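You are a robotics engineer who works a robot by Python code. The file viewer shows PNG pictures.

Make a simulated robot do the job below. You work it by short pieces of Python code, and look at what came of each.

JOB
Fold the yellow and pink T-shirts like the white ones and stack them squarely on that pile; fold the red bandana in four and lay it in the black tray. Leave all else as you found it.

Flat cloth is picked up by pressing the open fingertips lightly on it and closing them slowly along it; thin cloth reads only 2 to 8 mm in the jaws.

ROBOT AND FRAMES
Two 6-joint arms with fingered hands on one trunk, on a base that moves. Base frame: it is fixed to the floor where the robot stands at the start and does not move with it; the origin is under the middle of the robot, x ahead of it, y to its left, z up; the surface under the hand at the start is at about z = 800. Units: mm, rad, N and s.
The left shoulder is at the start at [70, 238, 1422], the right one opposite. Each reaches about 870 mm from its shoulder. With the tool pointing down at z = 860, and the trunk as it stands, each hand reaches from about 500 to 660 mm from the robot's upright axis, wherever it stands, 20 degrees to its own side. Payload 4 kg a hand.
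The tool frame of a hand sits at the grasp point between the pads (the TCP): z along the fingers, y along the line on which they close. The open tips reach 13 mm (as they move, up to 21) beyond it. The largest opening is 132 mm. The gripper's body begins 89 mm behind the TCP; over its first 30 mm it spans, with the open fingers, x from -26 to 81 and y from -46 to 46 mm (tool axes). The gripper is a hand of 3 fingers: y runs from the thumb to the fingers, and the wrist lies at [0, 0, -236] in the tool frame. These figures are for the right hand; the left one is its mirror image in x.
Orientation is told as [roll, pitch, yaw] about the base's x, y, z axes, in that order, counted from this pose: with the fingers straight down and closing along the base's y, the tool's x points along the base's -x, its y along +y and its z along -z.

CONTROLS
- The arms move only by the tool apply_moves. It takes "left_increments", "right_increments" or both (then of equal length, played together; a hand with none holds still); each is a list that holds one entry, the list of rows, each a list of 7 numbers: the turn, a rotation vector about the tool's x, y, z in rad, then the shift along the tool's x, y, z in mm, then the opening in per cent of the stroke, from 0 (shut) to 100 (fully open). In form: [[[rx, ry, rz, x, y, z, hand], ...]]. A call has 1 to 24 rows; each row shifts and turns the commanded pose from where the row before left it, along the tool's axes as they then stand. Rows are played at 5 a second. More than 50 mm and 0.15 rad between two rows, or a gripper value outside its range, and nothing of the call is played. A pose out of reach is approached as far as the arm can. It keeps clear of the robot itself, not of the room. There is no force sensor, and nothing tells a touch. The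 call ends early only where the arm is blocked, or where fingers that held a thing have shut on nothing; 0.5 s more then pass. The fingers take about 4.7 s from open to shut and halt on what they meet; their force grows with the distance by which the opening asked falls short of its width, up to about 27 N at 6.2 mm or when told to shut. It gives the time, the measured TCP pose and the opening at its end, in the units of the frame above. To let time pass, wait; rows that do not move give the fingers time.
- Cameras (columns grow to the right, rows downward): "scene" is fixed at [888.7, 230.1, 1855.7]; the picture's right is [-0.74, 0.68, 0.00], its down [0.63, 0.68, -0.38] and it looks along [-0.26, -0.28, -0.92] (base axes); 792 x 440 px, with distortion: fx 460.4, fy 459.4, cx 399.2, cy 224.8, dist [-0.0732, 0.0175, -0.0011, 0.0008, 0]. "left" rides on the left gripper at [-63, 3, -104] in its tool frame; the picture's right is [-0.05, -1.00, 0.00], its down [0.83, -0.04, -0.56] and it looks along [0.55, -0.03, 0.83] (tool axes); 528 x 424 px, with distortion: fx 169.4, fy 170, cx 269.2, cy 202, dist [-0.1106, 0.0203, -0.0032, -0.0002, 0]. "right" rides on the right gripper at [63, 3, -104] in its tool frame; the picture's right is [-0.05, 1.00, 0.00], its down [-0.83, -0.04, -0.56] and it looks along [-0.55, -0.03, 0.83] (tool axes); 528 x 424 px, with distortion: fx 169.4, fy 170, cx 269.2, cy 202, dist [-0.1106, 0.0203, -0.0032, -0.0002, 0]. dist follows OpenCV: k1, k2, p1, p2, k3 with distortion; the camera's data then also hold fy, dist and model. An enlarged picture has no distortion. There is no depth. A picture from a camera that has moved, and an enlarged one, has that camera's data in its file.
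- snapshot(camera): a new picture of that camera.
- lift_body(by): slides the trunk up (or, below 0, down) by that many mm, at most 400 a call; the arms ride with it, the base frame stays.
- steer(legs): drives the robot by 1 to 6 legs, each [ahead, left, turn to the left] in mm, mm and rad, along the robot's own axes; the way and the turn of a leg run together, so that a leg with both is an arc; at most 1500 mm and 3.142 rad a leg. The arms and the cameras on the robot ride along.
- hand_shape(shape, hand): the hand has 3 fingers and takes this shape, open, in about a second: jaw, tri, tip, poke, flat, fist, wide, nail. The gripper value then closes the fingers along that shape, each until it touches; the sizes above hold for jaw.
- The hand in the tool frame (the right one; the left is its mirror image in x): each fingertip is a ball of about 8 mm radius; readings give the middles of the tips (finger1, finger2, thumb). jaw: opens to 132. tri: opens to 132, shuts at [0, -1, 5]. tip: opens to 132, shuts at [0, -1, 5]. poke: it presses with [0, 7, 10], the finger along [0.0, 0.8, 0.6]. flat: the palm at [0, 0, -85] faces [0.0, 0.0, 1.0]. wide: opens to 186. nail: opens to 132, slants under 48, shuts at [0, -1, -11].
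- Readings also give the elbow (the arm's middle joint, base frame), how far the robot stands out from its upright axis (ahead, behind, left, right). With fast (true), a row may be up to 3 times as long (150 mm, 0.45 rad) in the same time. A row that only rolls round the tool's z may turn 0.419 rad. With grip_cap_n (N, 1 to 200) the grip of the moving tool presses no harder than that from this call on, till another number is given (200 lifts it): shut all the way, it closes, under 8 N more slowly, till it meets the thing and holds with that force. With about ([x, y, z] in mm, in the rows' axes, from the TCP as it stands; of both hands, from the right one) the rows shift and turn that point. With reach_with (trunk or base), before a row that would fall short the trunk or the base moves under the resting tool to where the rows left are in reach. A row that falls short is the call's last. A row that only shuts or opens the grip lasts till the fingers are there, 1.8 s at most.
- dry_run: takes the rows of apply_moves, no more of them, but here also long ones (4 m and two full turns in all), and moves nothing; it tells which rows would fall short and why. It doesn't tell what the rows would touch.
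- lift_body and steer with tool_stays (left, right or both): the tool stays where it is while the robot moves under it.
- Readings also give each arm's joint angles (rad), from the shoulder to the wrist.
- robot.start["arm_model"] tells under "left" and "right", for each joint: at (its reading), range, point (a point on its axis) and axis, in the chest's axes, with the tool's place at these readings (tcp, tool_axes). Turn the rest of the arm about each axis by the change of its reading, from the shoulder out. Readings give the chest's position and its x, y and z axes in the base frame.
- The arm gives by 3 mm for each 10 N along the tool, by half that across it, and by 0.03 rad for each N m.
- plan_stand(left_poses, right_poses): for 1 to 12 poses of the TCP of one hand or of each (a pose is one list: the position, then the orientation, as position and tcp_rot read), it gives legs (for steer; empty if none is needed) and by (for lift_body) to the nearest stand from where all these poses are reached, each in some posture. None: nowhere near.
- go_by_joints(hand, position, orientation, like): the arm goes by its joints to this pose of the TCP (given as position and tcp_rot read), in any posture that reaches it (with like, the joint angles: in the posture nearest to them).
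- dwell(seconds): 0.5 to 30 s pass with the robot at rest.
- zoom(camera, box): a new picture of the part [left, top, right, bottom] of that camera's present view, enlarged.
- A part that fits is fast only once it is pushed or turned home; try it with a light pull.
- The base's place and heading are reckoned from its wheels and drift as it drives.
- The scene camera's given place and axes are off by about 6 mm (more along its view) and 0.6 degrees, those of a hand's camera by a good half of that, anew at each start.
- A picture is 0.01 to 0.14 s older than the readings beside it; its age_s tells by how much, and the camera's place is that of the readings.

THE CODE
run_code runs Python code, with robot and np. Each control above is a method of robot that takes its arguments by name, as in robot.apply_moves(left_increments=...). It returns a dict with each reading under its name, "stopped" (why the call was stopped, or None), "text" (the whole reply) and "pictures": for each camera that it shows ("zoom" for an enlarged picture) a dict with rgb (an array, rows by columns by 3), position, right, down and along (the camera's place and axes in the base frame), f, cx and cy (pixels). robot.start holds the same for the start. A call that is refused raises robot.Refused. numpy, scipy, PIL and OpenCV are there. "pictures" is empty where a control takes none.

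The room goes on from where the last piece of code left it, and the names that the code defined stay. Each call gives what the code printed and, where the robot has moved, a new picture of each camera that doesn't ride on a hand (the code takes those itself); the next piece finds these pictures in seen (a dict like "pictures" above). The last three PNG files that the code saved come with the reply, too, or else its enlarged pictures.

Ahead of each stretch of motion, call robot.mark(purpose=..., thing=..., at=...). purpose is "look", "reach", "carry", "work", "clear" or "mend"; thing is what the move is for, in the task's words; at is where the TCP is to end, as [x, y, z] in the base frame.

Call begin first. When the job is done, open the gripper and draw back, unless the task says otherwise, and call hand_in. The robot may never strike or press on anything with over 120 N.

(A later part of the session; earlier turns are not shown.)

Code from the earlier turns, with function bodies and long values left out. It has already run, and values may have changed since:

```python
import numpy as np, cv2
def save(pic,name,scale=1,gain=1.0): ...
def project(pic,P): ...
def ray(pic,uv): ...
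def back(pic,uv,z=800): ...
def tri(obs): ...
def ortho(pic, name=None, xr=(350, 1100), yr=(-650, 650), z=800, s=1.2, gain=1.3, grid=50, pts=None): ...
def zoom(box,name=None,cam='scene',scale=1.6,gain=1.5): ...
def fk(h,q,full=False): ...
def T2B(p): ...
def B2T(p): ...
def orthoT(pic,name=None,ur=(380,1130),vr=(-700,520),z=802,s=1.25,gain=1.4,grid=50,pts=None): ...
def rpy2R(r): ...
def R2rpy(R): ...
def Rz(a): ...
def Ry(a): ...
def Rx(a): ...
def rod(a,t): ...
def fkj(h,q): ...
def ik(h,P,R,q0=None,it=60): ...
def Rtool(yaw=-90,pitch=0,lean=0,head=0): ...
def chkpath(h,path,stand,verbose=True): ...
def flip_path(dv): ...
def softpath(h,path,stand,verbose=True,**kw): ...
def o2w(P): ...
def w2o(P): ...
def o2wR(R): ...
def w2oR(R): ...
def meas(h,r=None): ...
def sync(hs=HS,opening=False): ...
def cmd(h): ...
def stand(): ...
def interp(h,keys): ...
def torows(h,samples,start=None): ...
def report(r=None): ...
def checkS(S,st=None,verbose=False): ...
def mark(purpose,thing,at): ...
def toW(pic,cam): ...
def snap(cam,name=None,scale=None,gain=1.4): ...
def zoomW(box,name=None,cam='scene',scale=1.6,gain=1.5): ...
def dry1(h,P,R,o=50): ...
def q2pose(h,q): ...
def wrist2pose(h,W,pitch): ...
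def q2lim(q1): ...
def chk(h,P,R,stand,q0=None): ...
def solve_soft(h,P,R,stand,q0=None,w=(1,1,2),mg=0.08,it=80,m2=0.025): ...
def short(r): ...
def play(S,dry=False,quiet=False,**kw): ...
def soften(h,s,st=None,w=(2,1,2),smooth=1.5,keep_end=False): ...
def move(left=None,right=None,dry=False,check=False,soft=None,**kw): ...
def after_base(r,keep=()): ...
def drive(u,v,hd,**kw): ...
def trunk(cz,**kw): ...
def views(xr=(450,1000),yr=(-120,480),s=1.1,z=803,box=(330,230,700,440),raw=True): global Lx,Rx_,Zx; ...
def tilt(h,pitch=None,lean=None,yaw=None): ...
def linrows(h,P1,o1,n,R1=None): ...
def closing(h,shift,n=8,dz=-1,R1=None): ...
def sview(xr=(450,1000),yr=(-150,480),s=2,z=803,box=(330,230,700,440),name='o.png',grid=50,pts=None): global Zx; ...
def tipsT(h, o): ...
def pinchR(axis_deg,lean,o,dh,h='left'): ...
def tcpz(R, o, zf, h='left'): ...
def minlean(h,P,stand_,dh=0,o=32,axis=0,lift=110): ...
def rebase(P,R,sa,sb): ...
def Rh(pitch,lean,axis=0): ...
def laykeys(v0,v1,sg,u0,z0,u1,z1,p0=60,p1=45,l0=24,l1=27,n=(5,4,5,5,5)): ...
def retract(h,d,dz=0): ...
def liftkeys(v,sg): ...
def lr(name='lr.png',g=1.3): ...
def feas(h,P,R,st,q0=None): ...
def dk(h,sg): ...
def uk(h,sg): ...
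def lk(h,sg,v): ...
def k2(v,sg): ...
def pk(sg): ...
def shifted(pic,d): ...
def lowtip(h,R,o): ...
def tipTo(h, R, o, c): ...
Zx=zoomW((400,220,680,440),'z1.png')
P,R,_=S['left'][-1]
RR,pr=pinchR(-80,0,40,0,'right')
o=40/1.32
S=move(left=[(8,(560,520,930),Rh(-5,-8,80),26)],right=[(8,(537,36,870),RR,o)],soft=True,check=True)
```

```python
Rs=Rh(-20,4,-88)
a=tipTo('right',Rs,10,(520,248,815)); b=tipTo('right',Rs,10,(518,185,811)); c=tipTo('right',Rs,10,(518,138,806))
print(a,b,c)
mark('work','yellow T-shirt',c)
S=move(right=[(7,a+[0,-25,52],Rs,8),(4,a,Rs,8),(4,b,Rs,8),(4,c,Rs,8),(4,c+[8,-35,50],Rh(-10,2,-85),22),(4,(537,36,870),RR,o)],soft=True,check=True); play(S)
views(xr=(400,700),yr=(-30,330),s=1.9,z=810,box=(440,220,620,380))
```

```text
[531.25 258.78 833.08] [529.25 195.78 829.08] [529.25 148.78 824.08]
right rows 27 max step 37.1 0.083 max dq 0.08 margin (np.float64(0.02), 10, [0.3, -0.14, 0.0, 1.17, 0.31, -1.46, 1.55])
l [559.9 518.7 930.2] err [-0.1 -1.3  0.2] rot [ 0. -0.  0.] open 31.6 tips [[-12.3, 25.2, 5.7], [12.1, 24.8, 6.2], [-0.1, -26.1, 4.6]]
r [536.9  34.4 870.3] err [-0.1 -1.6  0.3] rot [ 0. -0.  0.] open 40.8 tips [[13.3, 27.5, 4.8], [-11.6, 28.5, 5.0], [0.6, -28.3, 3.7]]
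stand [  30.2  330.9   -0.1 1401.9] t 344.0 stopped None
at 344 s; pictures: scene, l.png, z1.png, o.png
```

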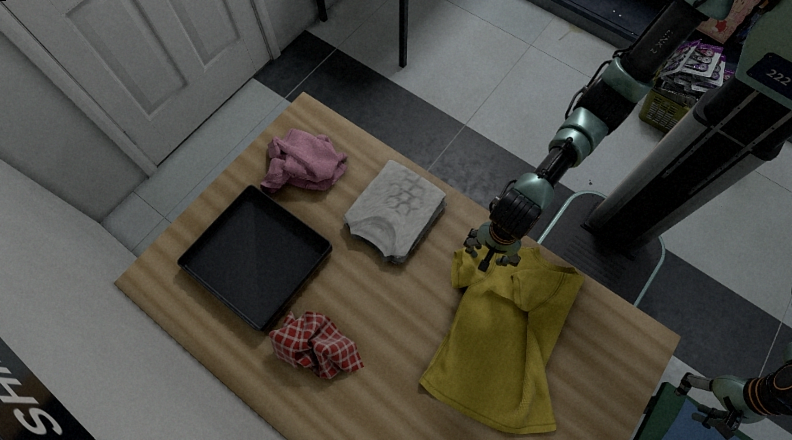

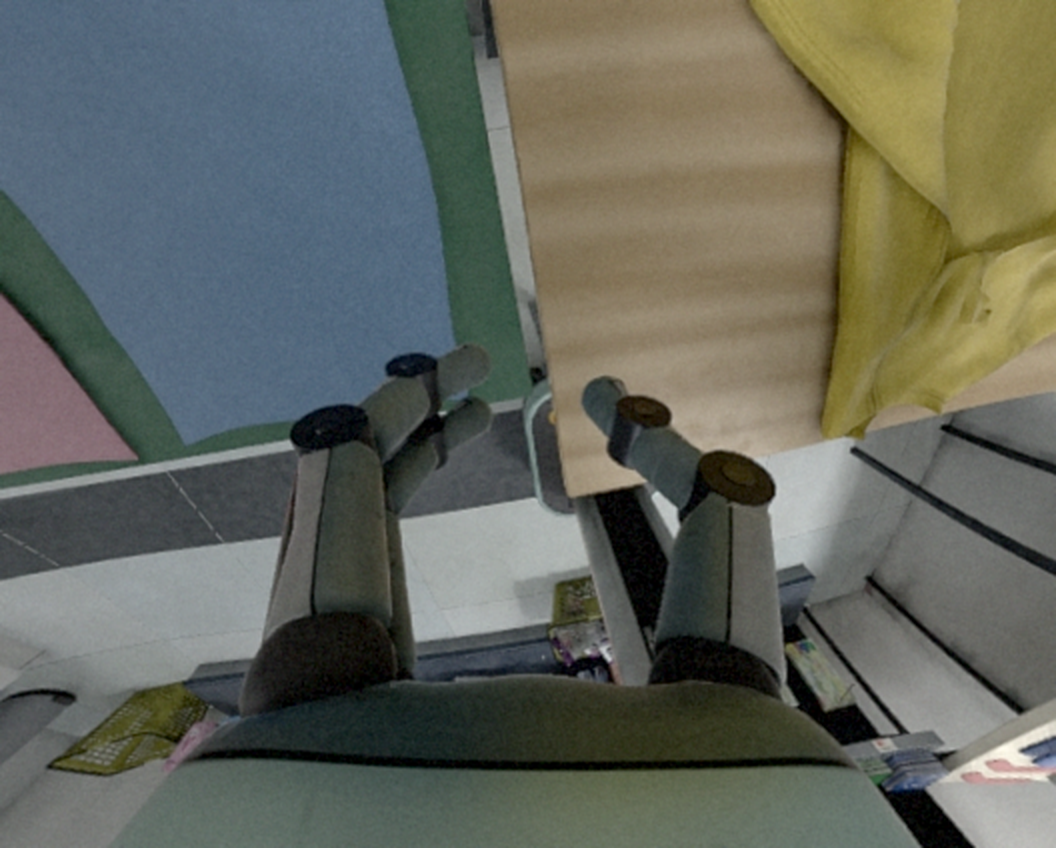

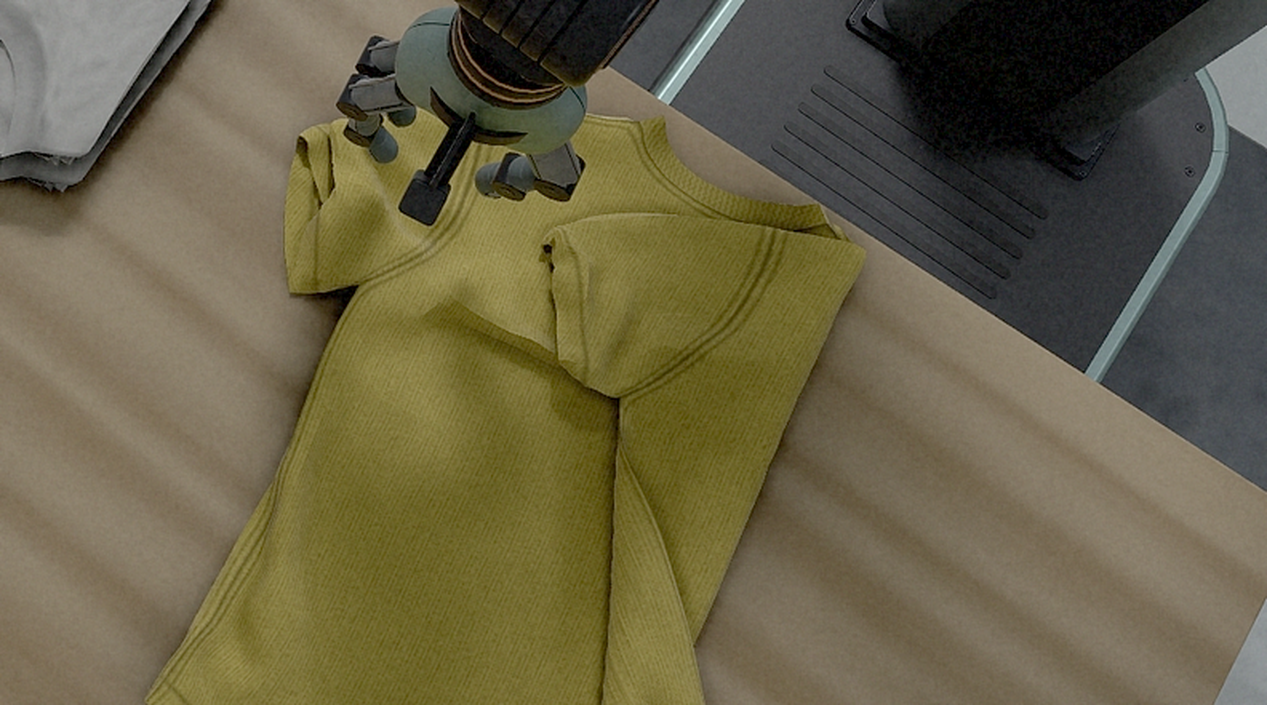

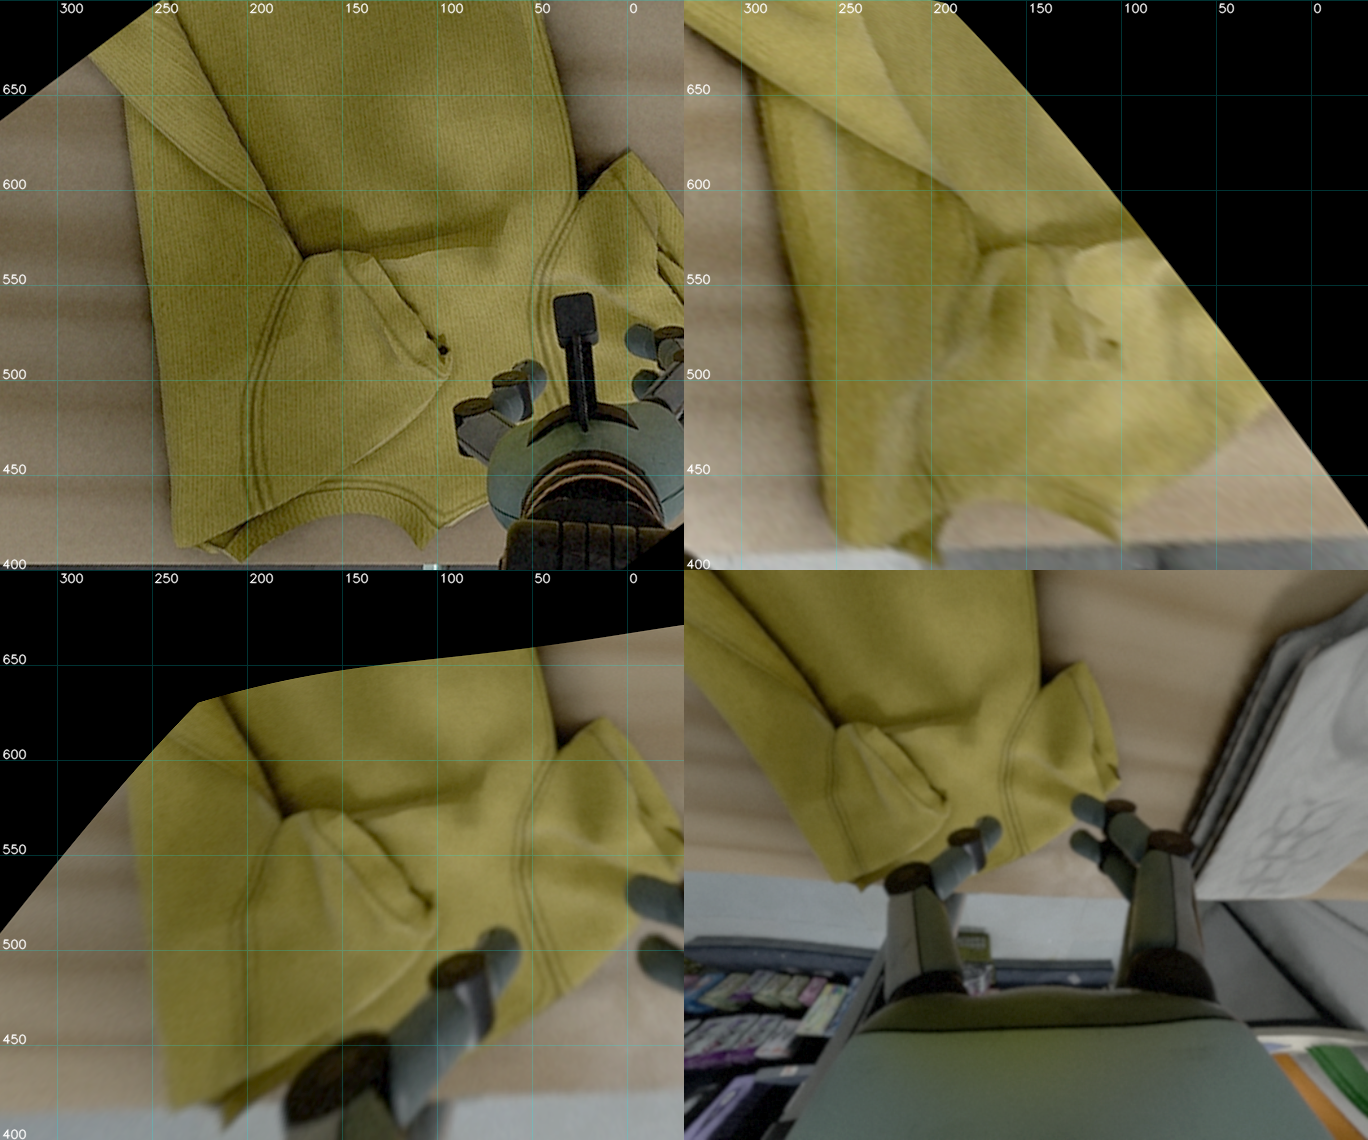

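```python
RR,pr=pinchR(-74,0,38,0,'right'); o=38/1.32
PR=np.array([560,2,tcpz(RR,38,801,'right')])
mark('reach','yellow T-shirt',PR)
S=move(right=[(3,PR+[-3,4,30],RR,o),(4,PR,RR,o)],soft=True,check=True)
P,R,_=S['right'][-1]; print(P+tipsT('right',38)@R.T); play(S)
zr=zoomW((140,120,340,290),'zr.png','right')
S={'right':closing('right',(-3,10),9,dz=-1.5)}; play(S)
zr=zoomW((140,120,340,290),'zr2.png','right')
Zx=zoomW((400,220,680,440))
ortho(Zx,'o.png',xr=(400,880),yr=(-60,400),z=808,s=2,gain=1.5)
```

```text
right rows 7 max step 18.8 0.047 max dq 0.09 margin (np.float64(0.3), 0, [0.31, 0.14, 0.0, 1.32, 0.11, -1.63, 1.33])
[[579.07 -20.96 809.  ]
 [556.   -27.58 809.  ]
 [552.39  28.52 809.  ]]
l [558.9 519.  930.5] err [-1.1 -1.   0.5] rot [ 0. -0.  0.] open 31.6 tips [[-12.3, 25.2, 5.7], [12.1, 24.8, 6.2], [-0.1, -26.1, 4.6]]
r [560.2   1.  816.1] err [ 0.2 -1.   2.7] rot [ 0.  0. -0.] open 38.3 tips [[11.8, 26.9, 5.1], [-12.4, 27.1, 5.8], [0.9, -28.5, 3.7]]
stand [  30.2  330.8   -0.1 1402.1] t 345.8 stopped None
l [559.6 518.6 930.3] err [-0.4 -1.4  0.3] rot [ 0. -0.  0.] open 31.6 tips [[-12.3, 25.2, 5.7], [12.1, 24.8, 6.2], [-0.1, -26.1, 4.6]]
r [557.9  10.8 814.2] err [ 0.9 -1.2  2.3] rot [-0. -0. -0.] open 6.8 tips [[12.5, 7.8, 3.9], [-12.5, 7.0, 4.3], [-0.1, -5.3, 0.2]]
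stand [  30.2  330.8   -0.1 1402. ] t 348.1 stopped None
at 348 s; pictures: scene, zr.png, zr2.png, o.png
```

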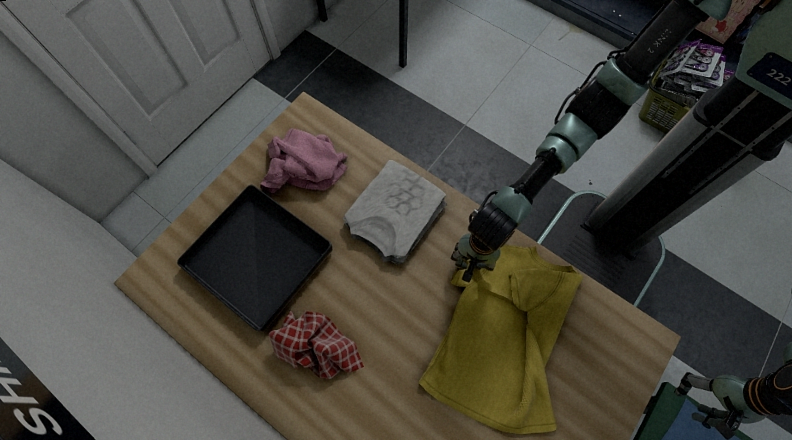

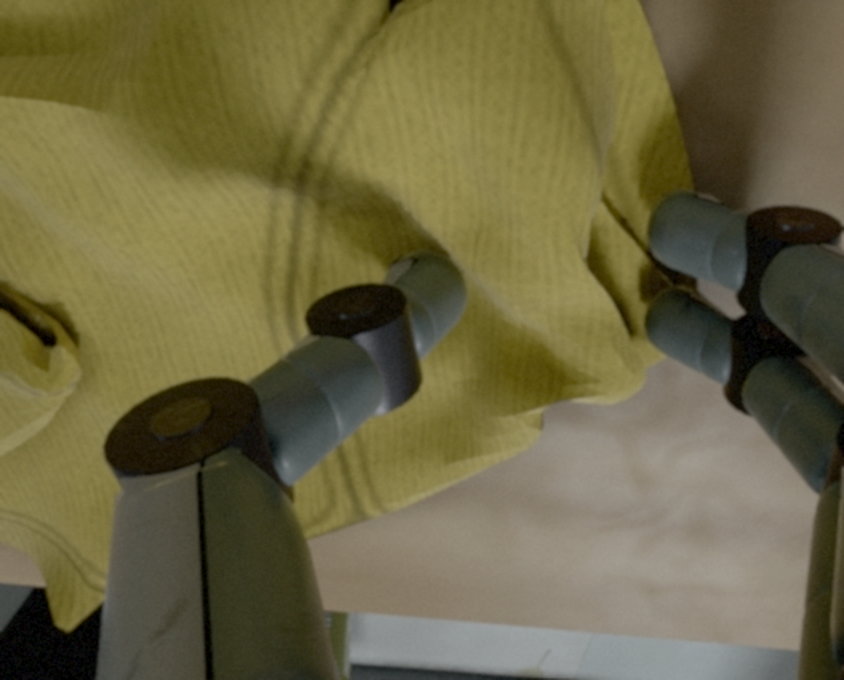

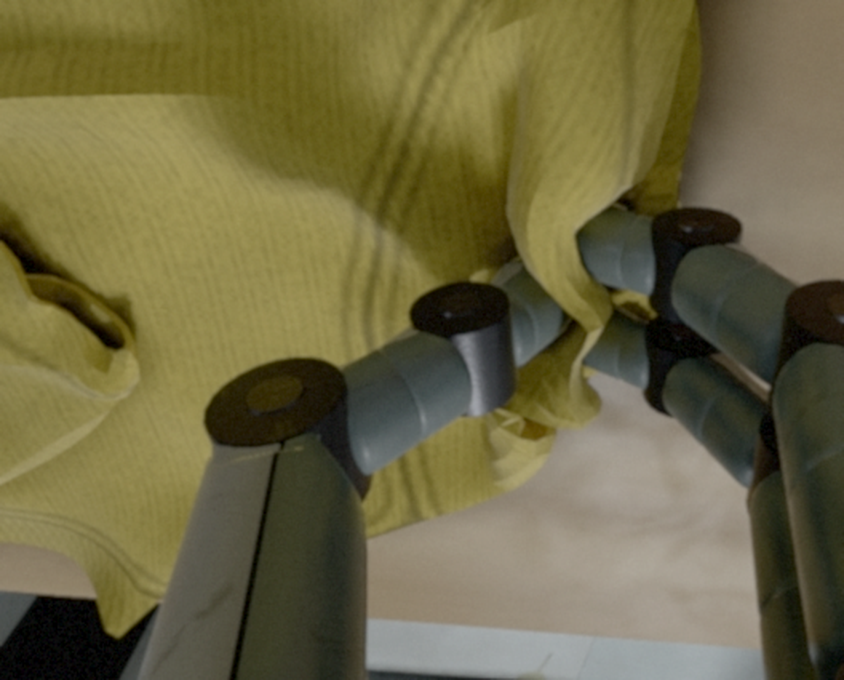

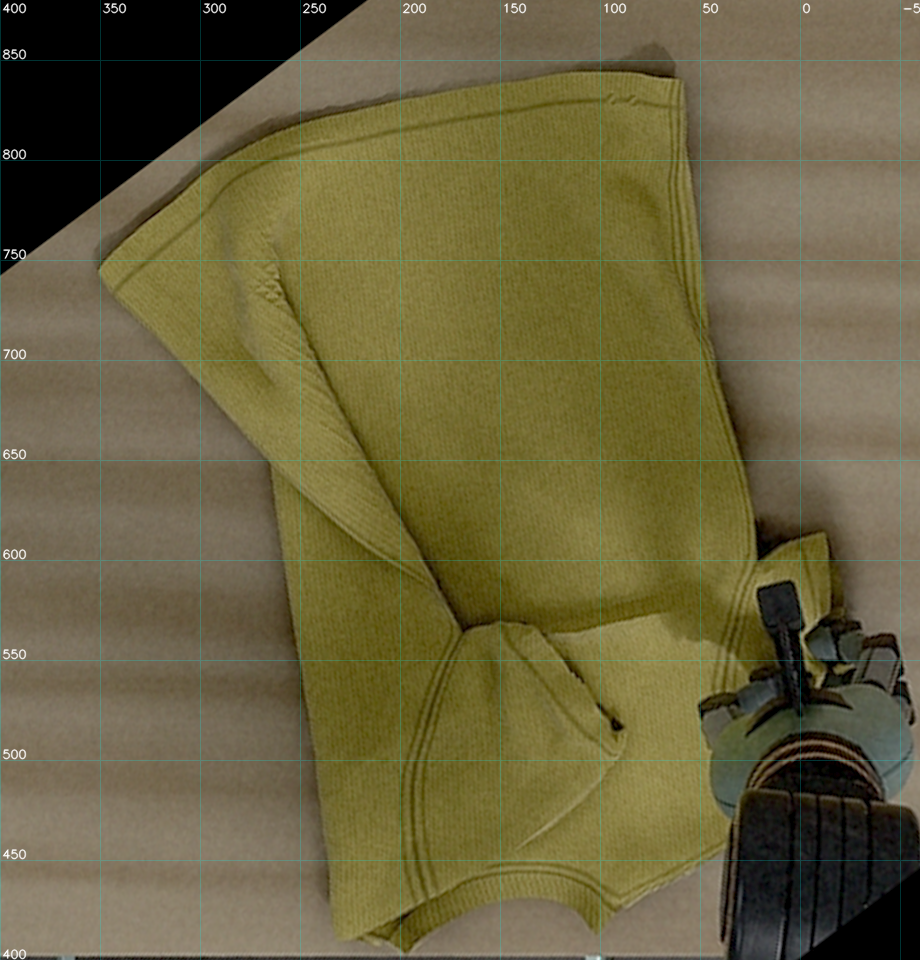

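```python
mark('work','yellow T-shirt',(542,139,838))
S=move(right=[(4,(555,30,848),Rh(2,0,-78),0),(4,(549,80,876),Rh(3,3,-82),0),(3,(545,118,860),Rh(3,4,-86),0),(4,(542,140,838),Rh(2,4,-88),0)],soft=True,check=True); play(S)
views(xr=(400,900),yr=(-50,400),s=1.45,z=810,box=(400,220,660,440))
```

```text
right rows 15 max step 16.1 0.027 max dq 0.06 margin (np.float64(0.03), 14, [0.26, -0.13, 0.0, 1.3, -0.15, -1.5, 1.57])
l [559.9 519.  930.1] err [-0.1 -1.   0.1] rot [ 0. -0.  0.] open 31.6 tips [[-12.3, 25.2, 5.7], [12.1, 24.8, 6.2], [-0.1, -26.1, 4.6]]
r [541.9 139.3 838.5] err [-0.1 -0.7  0.5] rot [-0. -0.  0.] open 6.5 tips [[12.2, 7.0, 4.0], [-12.5, 7.0, 4.3], [-0.1, -5.3, 0.2]]
stand [  30.2  330.8   -0.1 1401.9] t 351.7 stopped None
at 352 s; pictures: scene, l.png, z1.png, o.png
```

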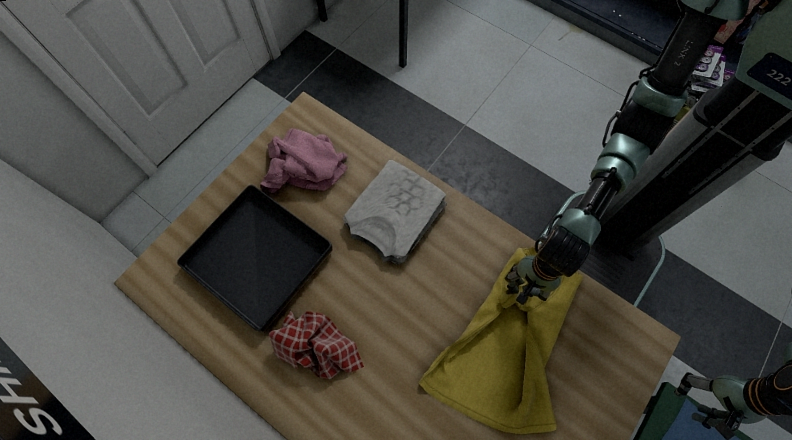

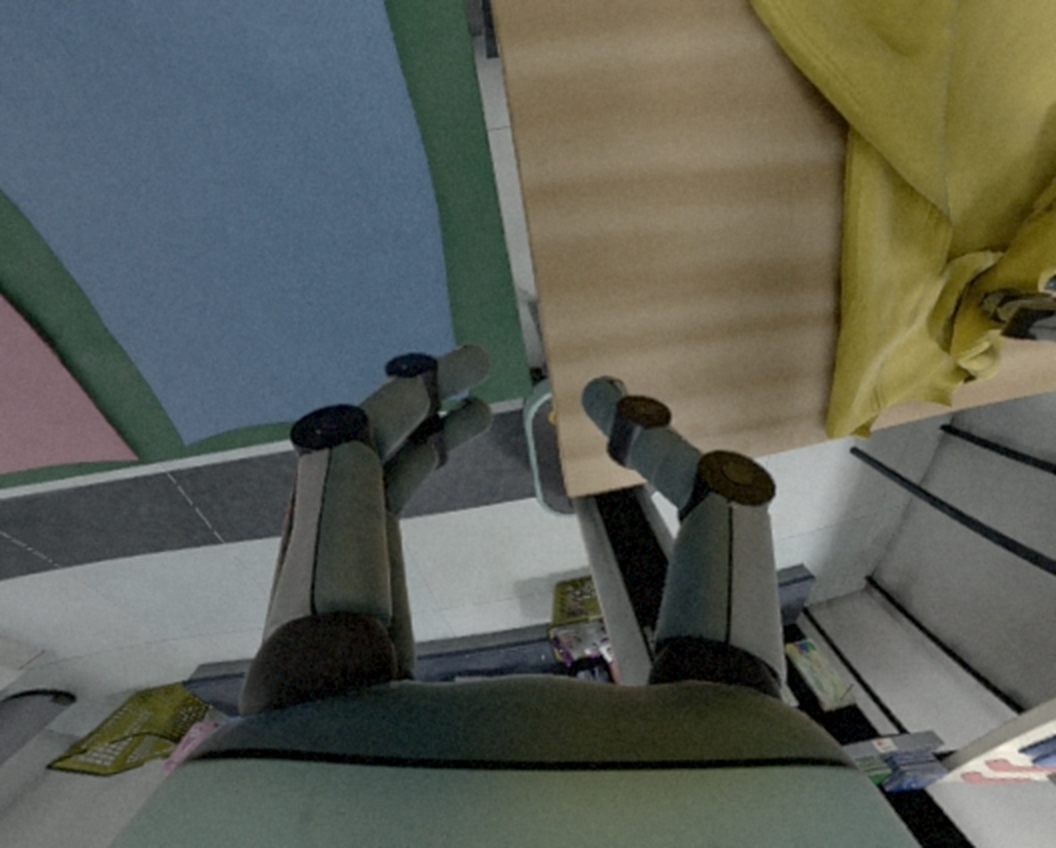

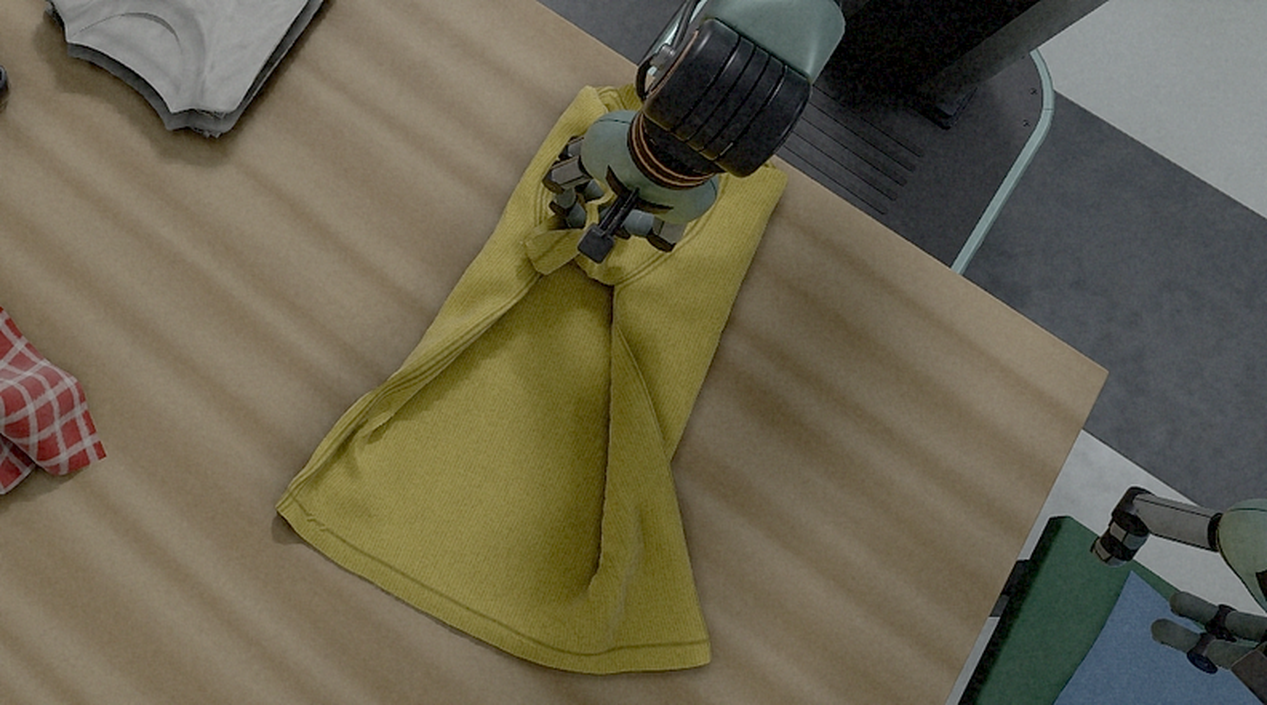

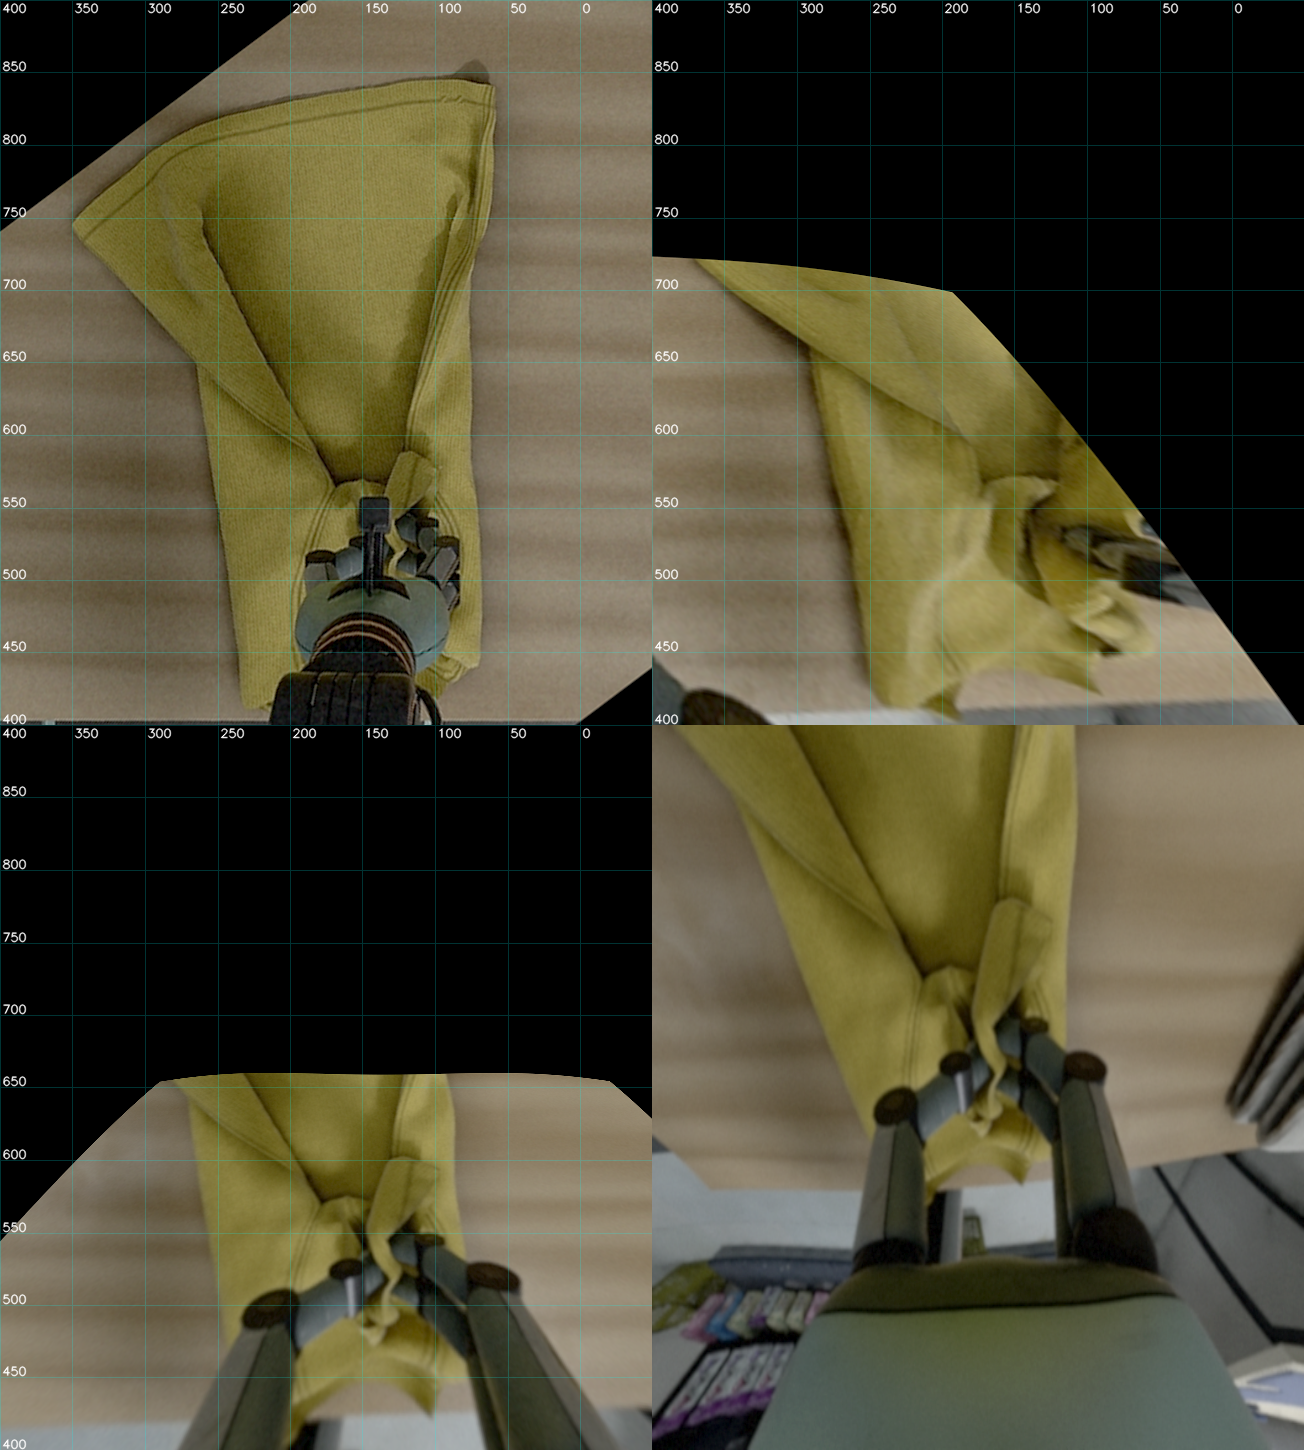

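```python
Rs=Rh(-16,0,-84)
a=tipTo('right',Rs,30,(542,122,819)); b=tipTo('right',Rs,30,(536,170,817)); c=tipTo('right',Rs,30,(531,208,813))
print(a,b,c)
mark('work','yellow T-shirt',c)
S=move(right=[(4,a,Rs,23),(4,b,Rs,23),(4,c,Rs,23),(5,c+[30,-5,70],Rh(-14,8,-80),26)],soft=True,check=True); play(S)
views(xr=(400,900),yr=(-50,400),s=1.45,z=810,box=(400,220,660,440))
```

```text
[551.75 144.04 838.3 ] [545.75 192.04 836.3 ] [540.75 230.04 832.3 ]
right rows 17 max step 21.5 0.11 max dq 0.16 margin (np.float64(0.03), 10, [0.38, -0.13, 0.0, 1.09, 0.17, -1.52, 1.5])
l [560.  519.1 930.1] err [ 0.  -0.9  0.1] rot [ 0. -0.  0.] open 31.6 tips [[-12.3, 25.2, 5.7], [12.1, 24.8, 6.2], [-0.1, -26.1, 4.6]]
r [570.9 224.6 903.1] err [ 0.1 -0.5  0.8] rot [ 0. -0.  0.] open 32.7 tips [[12.6, 24.2, 4.8], [-12.1, 25.1, 5.8], [-0.8, -26.8, 3.8]]
stand [  30.2  330.9   -0.1 1401.9] t 355.7 stopped None
at 356 s; pictures: scene, l.png, z1.png, o.png
```

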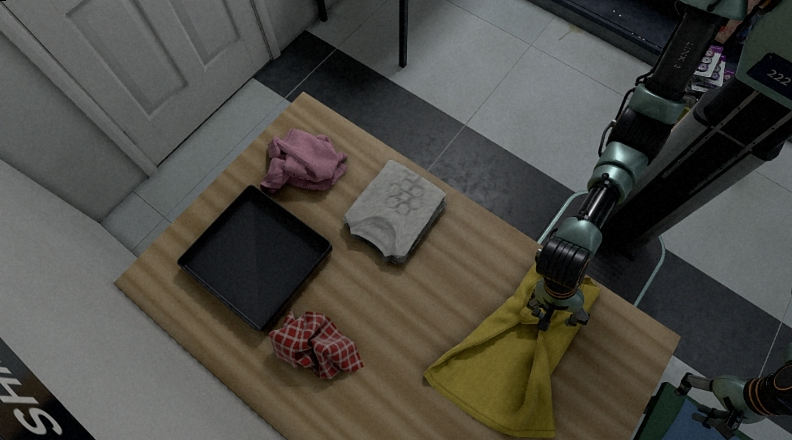

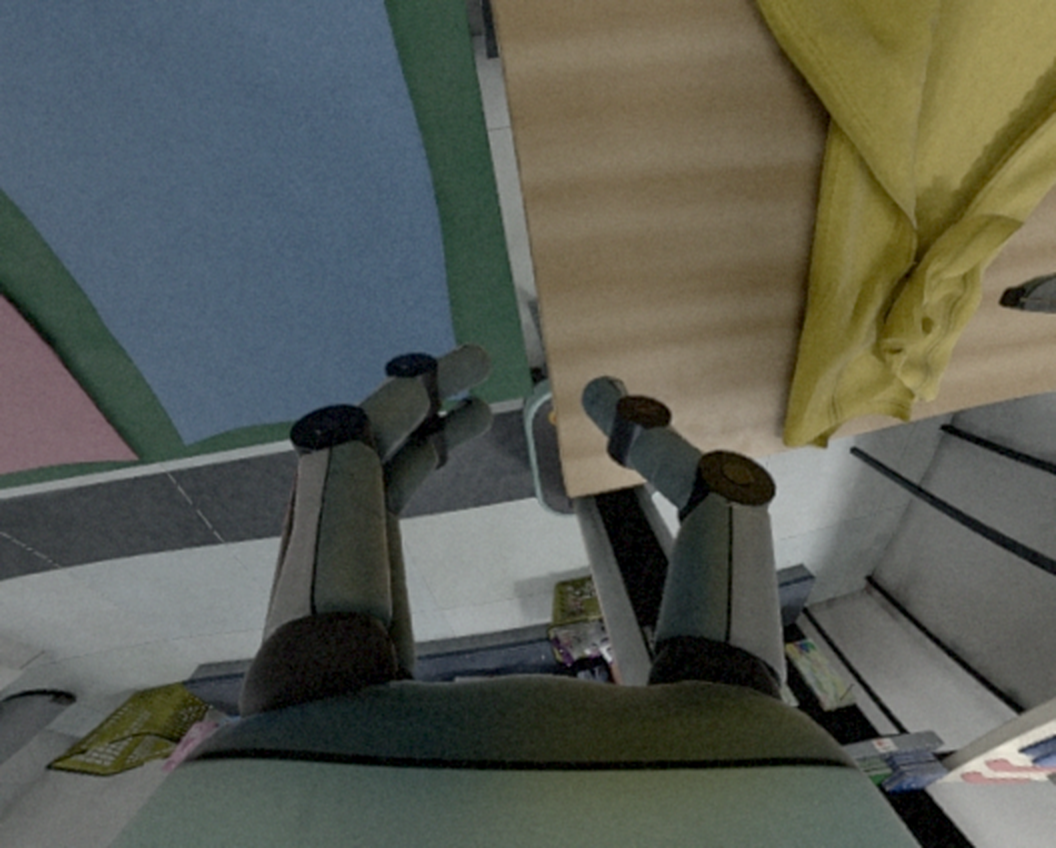

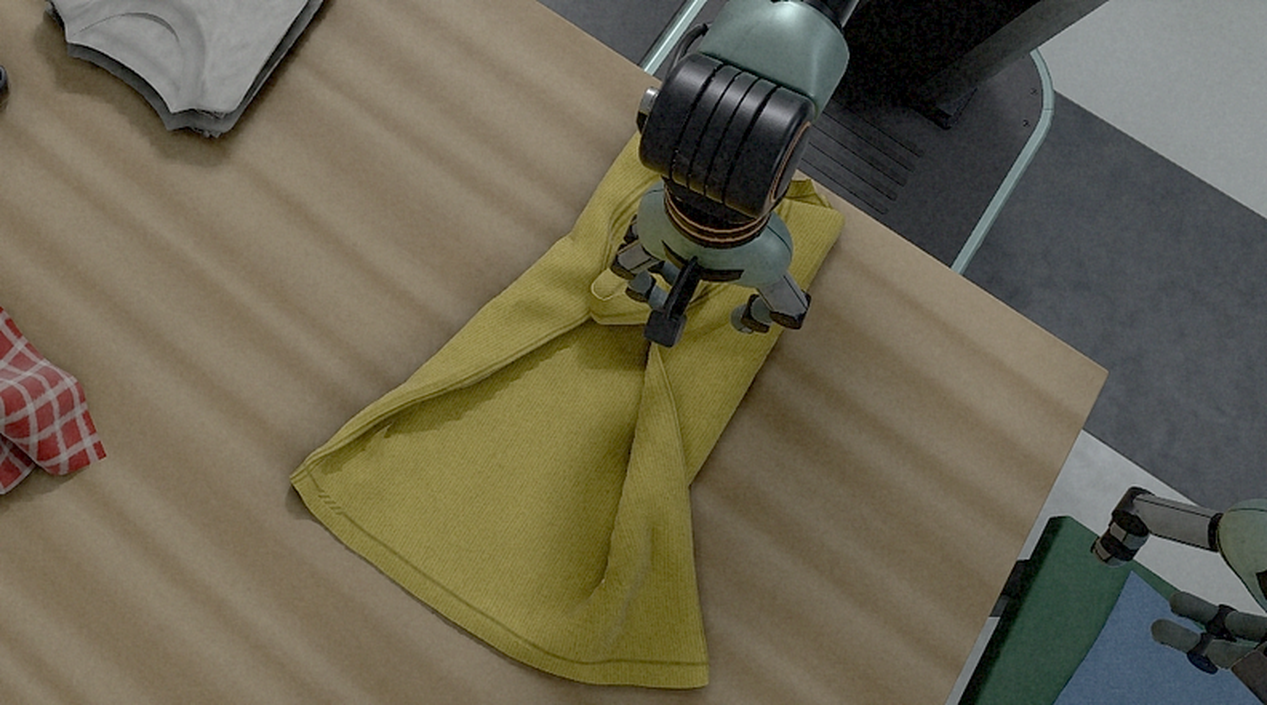

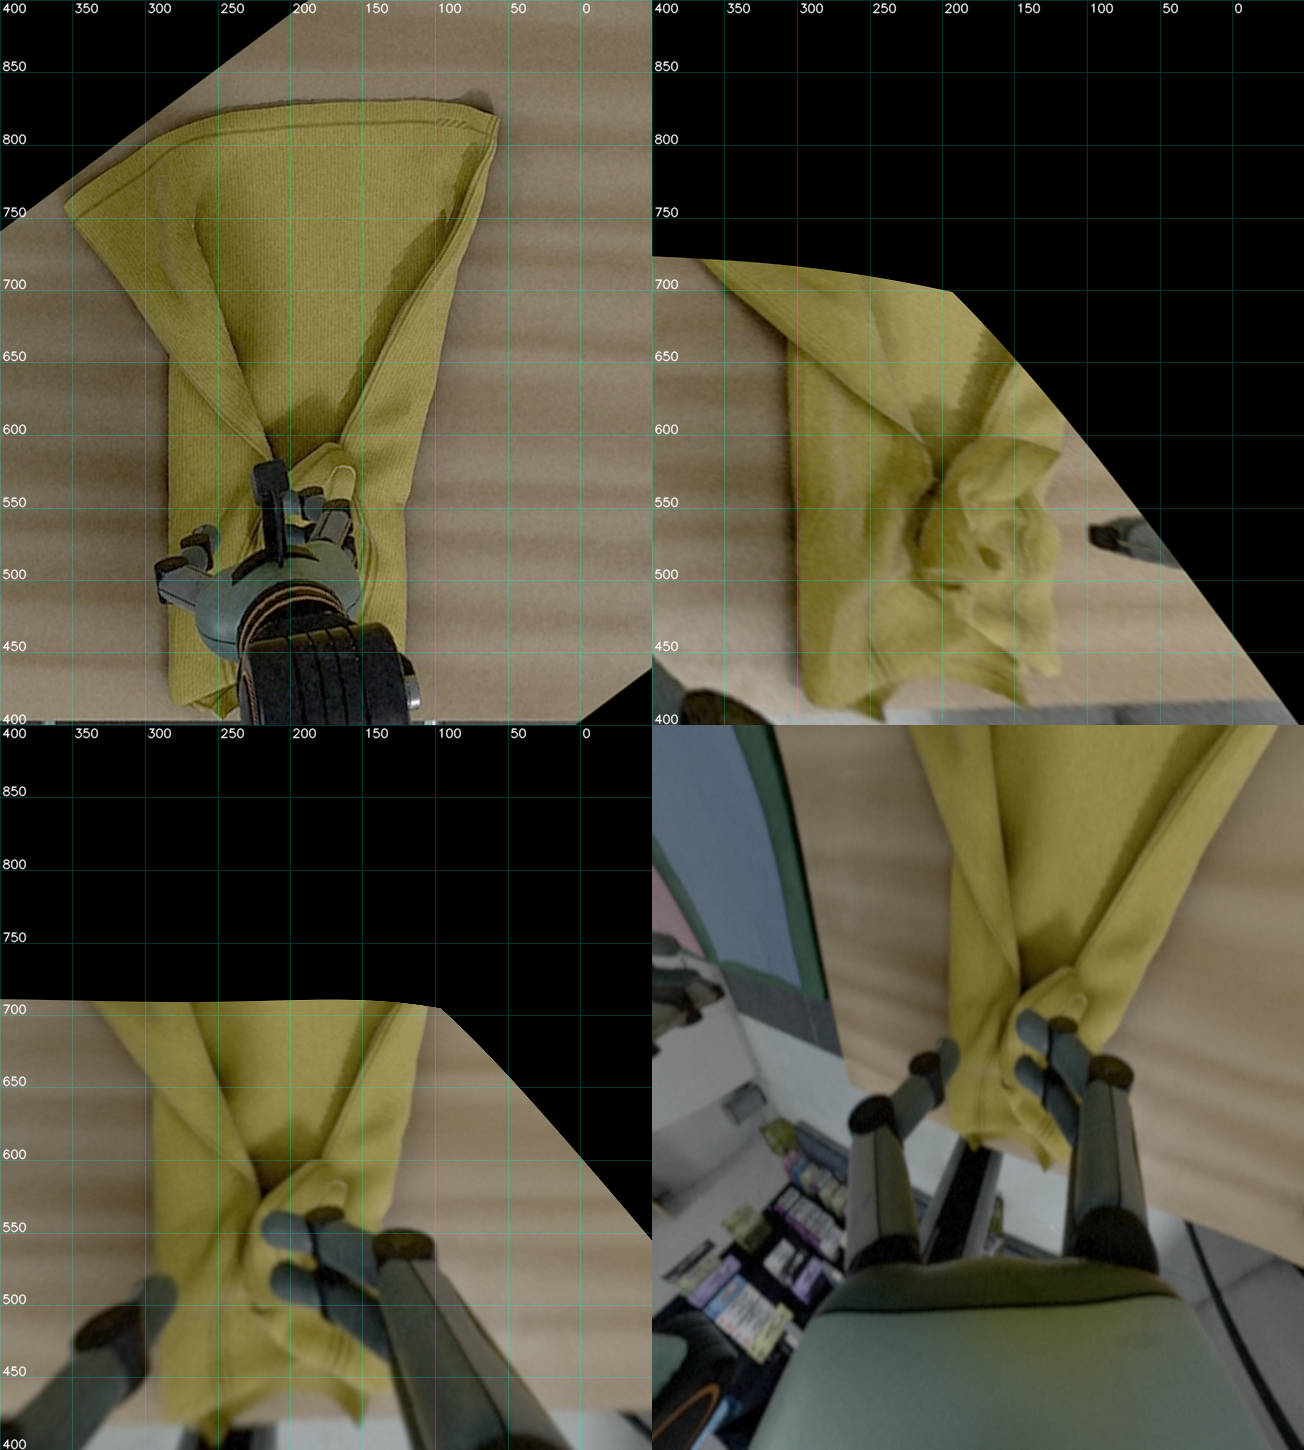

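```python
import inspect
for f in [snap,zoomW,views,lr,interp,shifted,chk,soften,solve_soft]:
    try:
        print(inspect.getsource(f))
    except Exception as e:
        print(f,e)
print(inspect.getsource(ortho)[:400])
report()
```

```text
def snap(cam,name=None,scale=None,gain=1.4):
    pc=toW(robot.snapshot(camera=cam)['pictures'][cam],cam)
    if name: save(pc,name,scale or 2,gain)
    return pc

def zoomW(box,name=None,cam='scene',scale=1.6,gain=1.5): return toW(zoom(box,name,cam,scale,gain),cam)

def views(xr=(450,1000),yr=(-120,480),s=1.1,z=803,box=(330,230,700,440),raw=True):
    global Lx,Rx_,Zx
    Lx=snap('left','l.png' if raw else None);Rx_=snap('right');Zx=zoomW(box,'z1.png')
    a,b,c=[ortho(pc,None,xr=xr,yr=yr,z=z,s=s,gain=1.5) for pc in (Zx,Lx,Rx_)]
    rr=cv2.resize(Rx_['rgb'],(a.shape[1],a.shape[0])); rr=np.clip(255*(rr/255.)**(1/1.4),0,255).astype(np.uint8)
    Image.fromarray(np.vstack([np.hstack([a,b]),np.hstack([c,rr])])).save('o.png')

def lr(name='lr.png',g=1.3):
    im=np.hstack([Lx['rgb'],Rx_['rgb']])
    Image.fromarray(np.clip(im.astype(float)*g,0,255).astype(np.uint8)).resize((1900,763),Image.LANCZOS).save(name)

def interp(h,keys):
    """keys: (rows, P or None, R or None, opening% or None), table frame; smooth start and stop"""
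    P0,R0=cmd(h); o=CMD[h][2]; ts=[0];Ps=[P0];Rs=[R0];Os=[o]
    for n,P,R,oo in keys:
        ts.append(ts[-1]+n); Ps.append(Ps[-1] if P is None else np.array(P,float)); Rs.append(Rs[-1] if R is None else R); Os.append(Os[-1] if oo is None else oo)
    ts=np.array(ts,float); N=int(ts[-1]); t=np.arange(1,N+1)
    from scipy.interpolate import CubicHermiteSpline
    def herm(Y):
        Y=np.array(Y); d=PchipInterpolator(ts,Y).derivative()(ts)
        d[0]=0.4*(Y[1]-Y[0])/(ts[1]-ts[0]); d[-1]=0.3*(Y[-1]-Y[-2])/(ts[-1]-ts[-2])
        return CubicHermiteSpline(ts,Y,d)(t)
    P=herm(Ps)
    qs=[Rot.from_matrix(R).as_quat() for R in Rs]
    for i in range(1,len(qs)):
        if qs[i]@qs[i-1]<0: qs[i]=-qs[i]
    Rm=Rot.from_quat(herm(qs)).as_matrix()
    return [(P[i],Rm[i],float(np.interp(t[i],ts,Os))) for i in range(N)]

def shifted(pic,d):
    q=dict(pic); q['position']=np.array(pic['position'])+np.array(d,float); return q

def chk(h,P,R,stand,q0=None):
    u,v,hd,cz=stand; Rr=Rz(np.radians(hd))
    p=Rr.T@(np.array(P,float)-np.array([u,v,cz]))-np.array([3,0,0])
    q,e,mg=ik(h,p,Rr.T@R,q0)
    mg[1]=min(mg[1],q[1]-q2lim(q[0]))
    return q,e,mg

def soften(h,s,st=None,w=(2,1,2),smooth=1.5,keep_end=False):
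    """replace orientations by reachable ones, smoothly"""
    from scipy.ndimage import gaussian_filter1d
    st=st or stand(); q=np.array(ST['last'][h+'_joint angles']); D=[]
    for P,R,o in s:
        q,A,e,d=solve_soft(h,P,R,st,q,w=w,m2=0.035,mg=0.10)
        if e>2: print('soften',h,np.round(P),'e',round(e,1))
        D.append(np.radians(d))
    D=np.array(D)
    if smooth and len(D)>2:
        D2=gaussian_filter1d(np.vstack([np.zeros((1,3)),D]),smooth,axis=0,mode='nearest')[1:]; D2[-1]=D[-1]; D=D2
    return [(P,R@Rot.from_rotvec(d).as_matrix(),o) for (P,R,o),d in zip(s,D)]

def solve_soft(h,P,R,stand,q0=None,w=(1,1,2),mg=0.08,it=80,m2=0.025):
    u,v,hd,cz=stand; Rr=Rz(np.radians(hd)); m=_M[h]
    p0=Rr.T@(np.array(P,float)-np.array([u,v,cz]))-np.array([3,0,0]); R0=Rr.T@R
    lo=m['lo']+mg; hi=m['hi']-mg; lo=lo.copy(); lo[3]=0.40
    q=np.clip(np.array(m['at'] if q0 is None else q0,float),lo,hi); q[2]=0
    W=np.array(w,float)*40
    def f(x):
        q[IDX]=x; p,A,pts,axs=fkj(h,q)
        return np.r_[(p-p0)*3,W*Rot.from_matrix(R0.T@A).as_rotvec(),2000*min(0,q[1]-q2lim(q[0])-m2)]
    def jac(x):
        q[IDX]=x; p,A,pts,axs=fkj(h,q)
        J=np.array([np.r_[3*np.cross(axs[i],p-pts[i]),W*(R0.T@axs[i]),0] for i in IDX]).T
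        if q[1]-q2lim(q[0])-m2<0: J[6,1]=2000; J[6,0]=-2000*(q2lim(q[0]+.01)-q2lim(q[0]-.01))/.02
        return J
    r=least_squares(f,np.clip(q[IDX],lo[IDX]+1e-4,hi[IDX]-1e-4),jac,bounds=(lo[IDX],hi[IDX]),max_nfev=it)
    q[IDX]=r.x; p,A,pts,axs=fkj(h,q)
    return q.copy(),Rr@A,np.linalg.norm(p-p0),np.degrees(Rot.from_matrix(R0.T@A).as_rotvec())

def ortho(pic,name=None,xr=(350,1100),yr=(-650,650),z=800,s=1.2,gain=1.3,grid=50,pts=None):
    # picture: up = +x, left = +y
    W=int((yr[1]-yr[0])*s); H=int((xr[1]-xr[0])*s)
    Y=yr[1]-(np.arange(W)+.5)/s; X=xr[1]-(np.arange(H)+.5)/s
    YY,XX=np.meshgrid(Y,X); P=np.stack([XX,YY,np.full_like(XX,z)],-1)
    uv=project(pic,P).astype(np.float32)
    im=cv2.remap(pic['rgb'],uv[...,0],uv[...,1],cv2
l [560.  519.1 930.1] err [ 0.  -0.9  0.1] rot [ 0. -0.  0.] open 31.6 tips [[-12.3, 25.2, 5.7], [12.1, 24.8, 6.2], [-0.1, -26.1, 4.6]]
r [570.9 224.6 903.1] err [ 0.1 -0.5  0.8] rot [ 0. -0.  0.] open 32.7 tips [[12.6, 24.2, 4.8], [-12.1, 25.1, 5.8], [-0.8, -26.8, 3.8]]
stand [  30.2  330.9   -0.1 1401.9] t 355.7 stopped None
at 356 s; pictures: none, as the robot has not moved
```

```python
sc=snap('scene','s.png')
views(xr=(350,950),yr=(-50,480),s=1.3)
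lr()
```

```text
at 356 s; pictures: z1.png, o.png, lr.png
```

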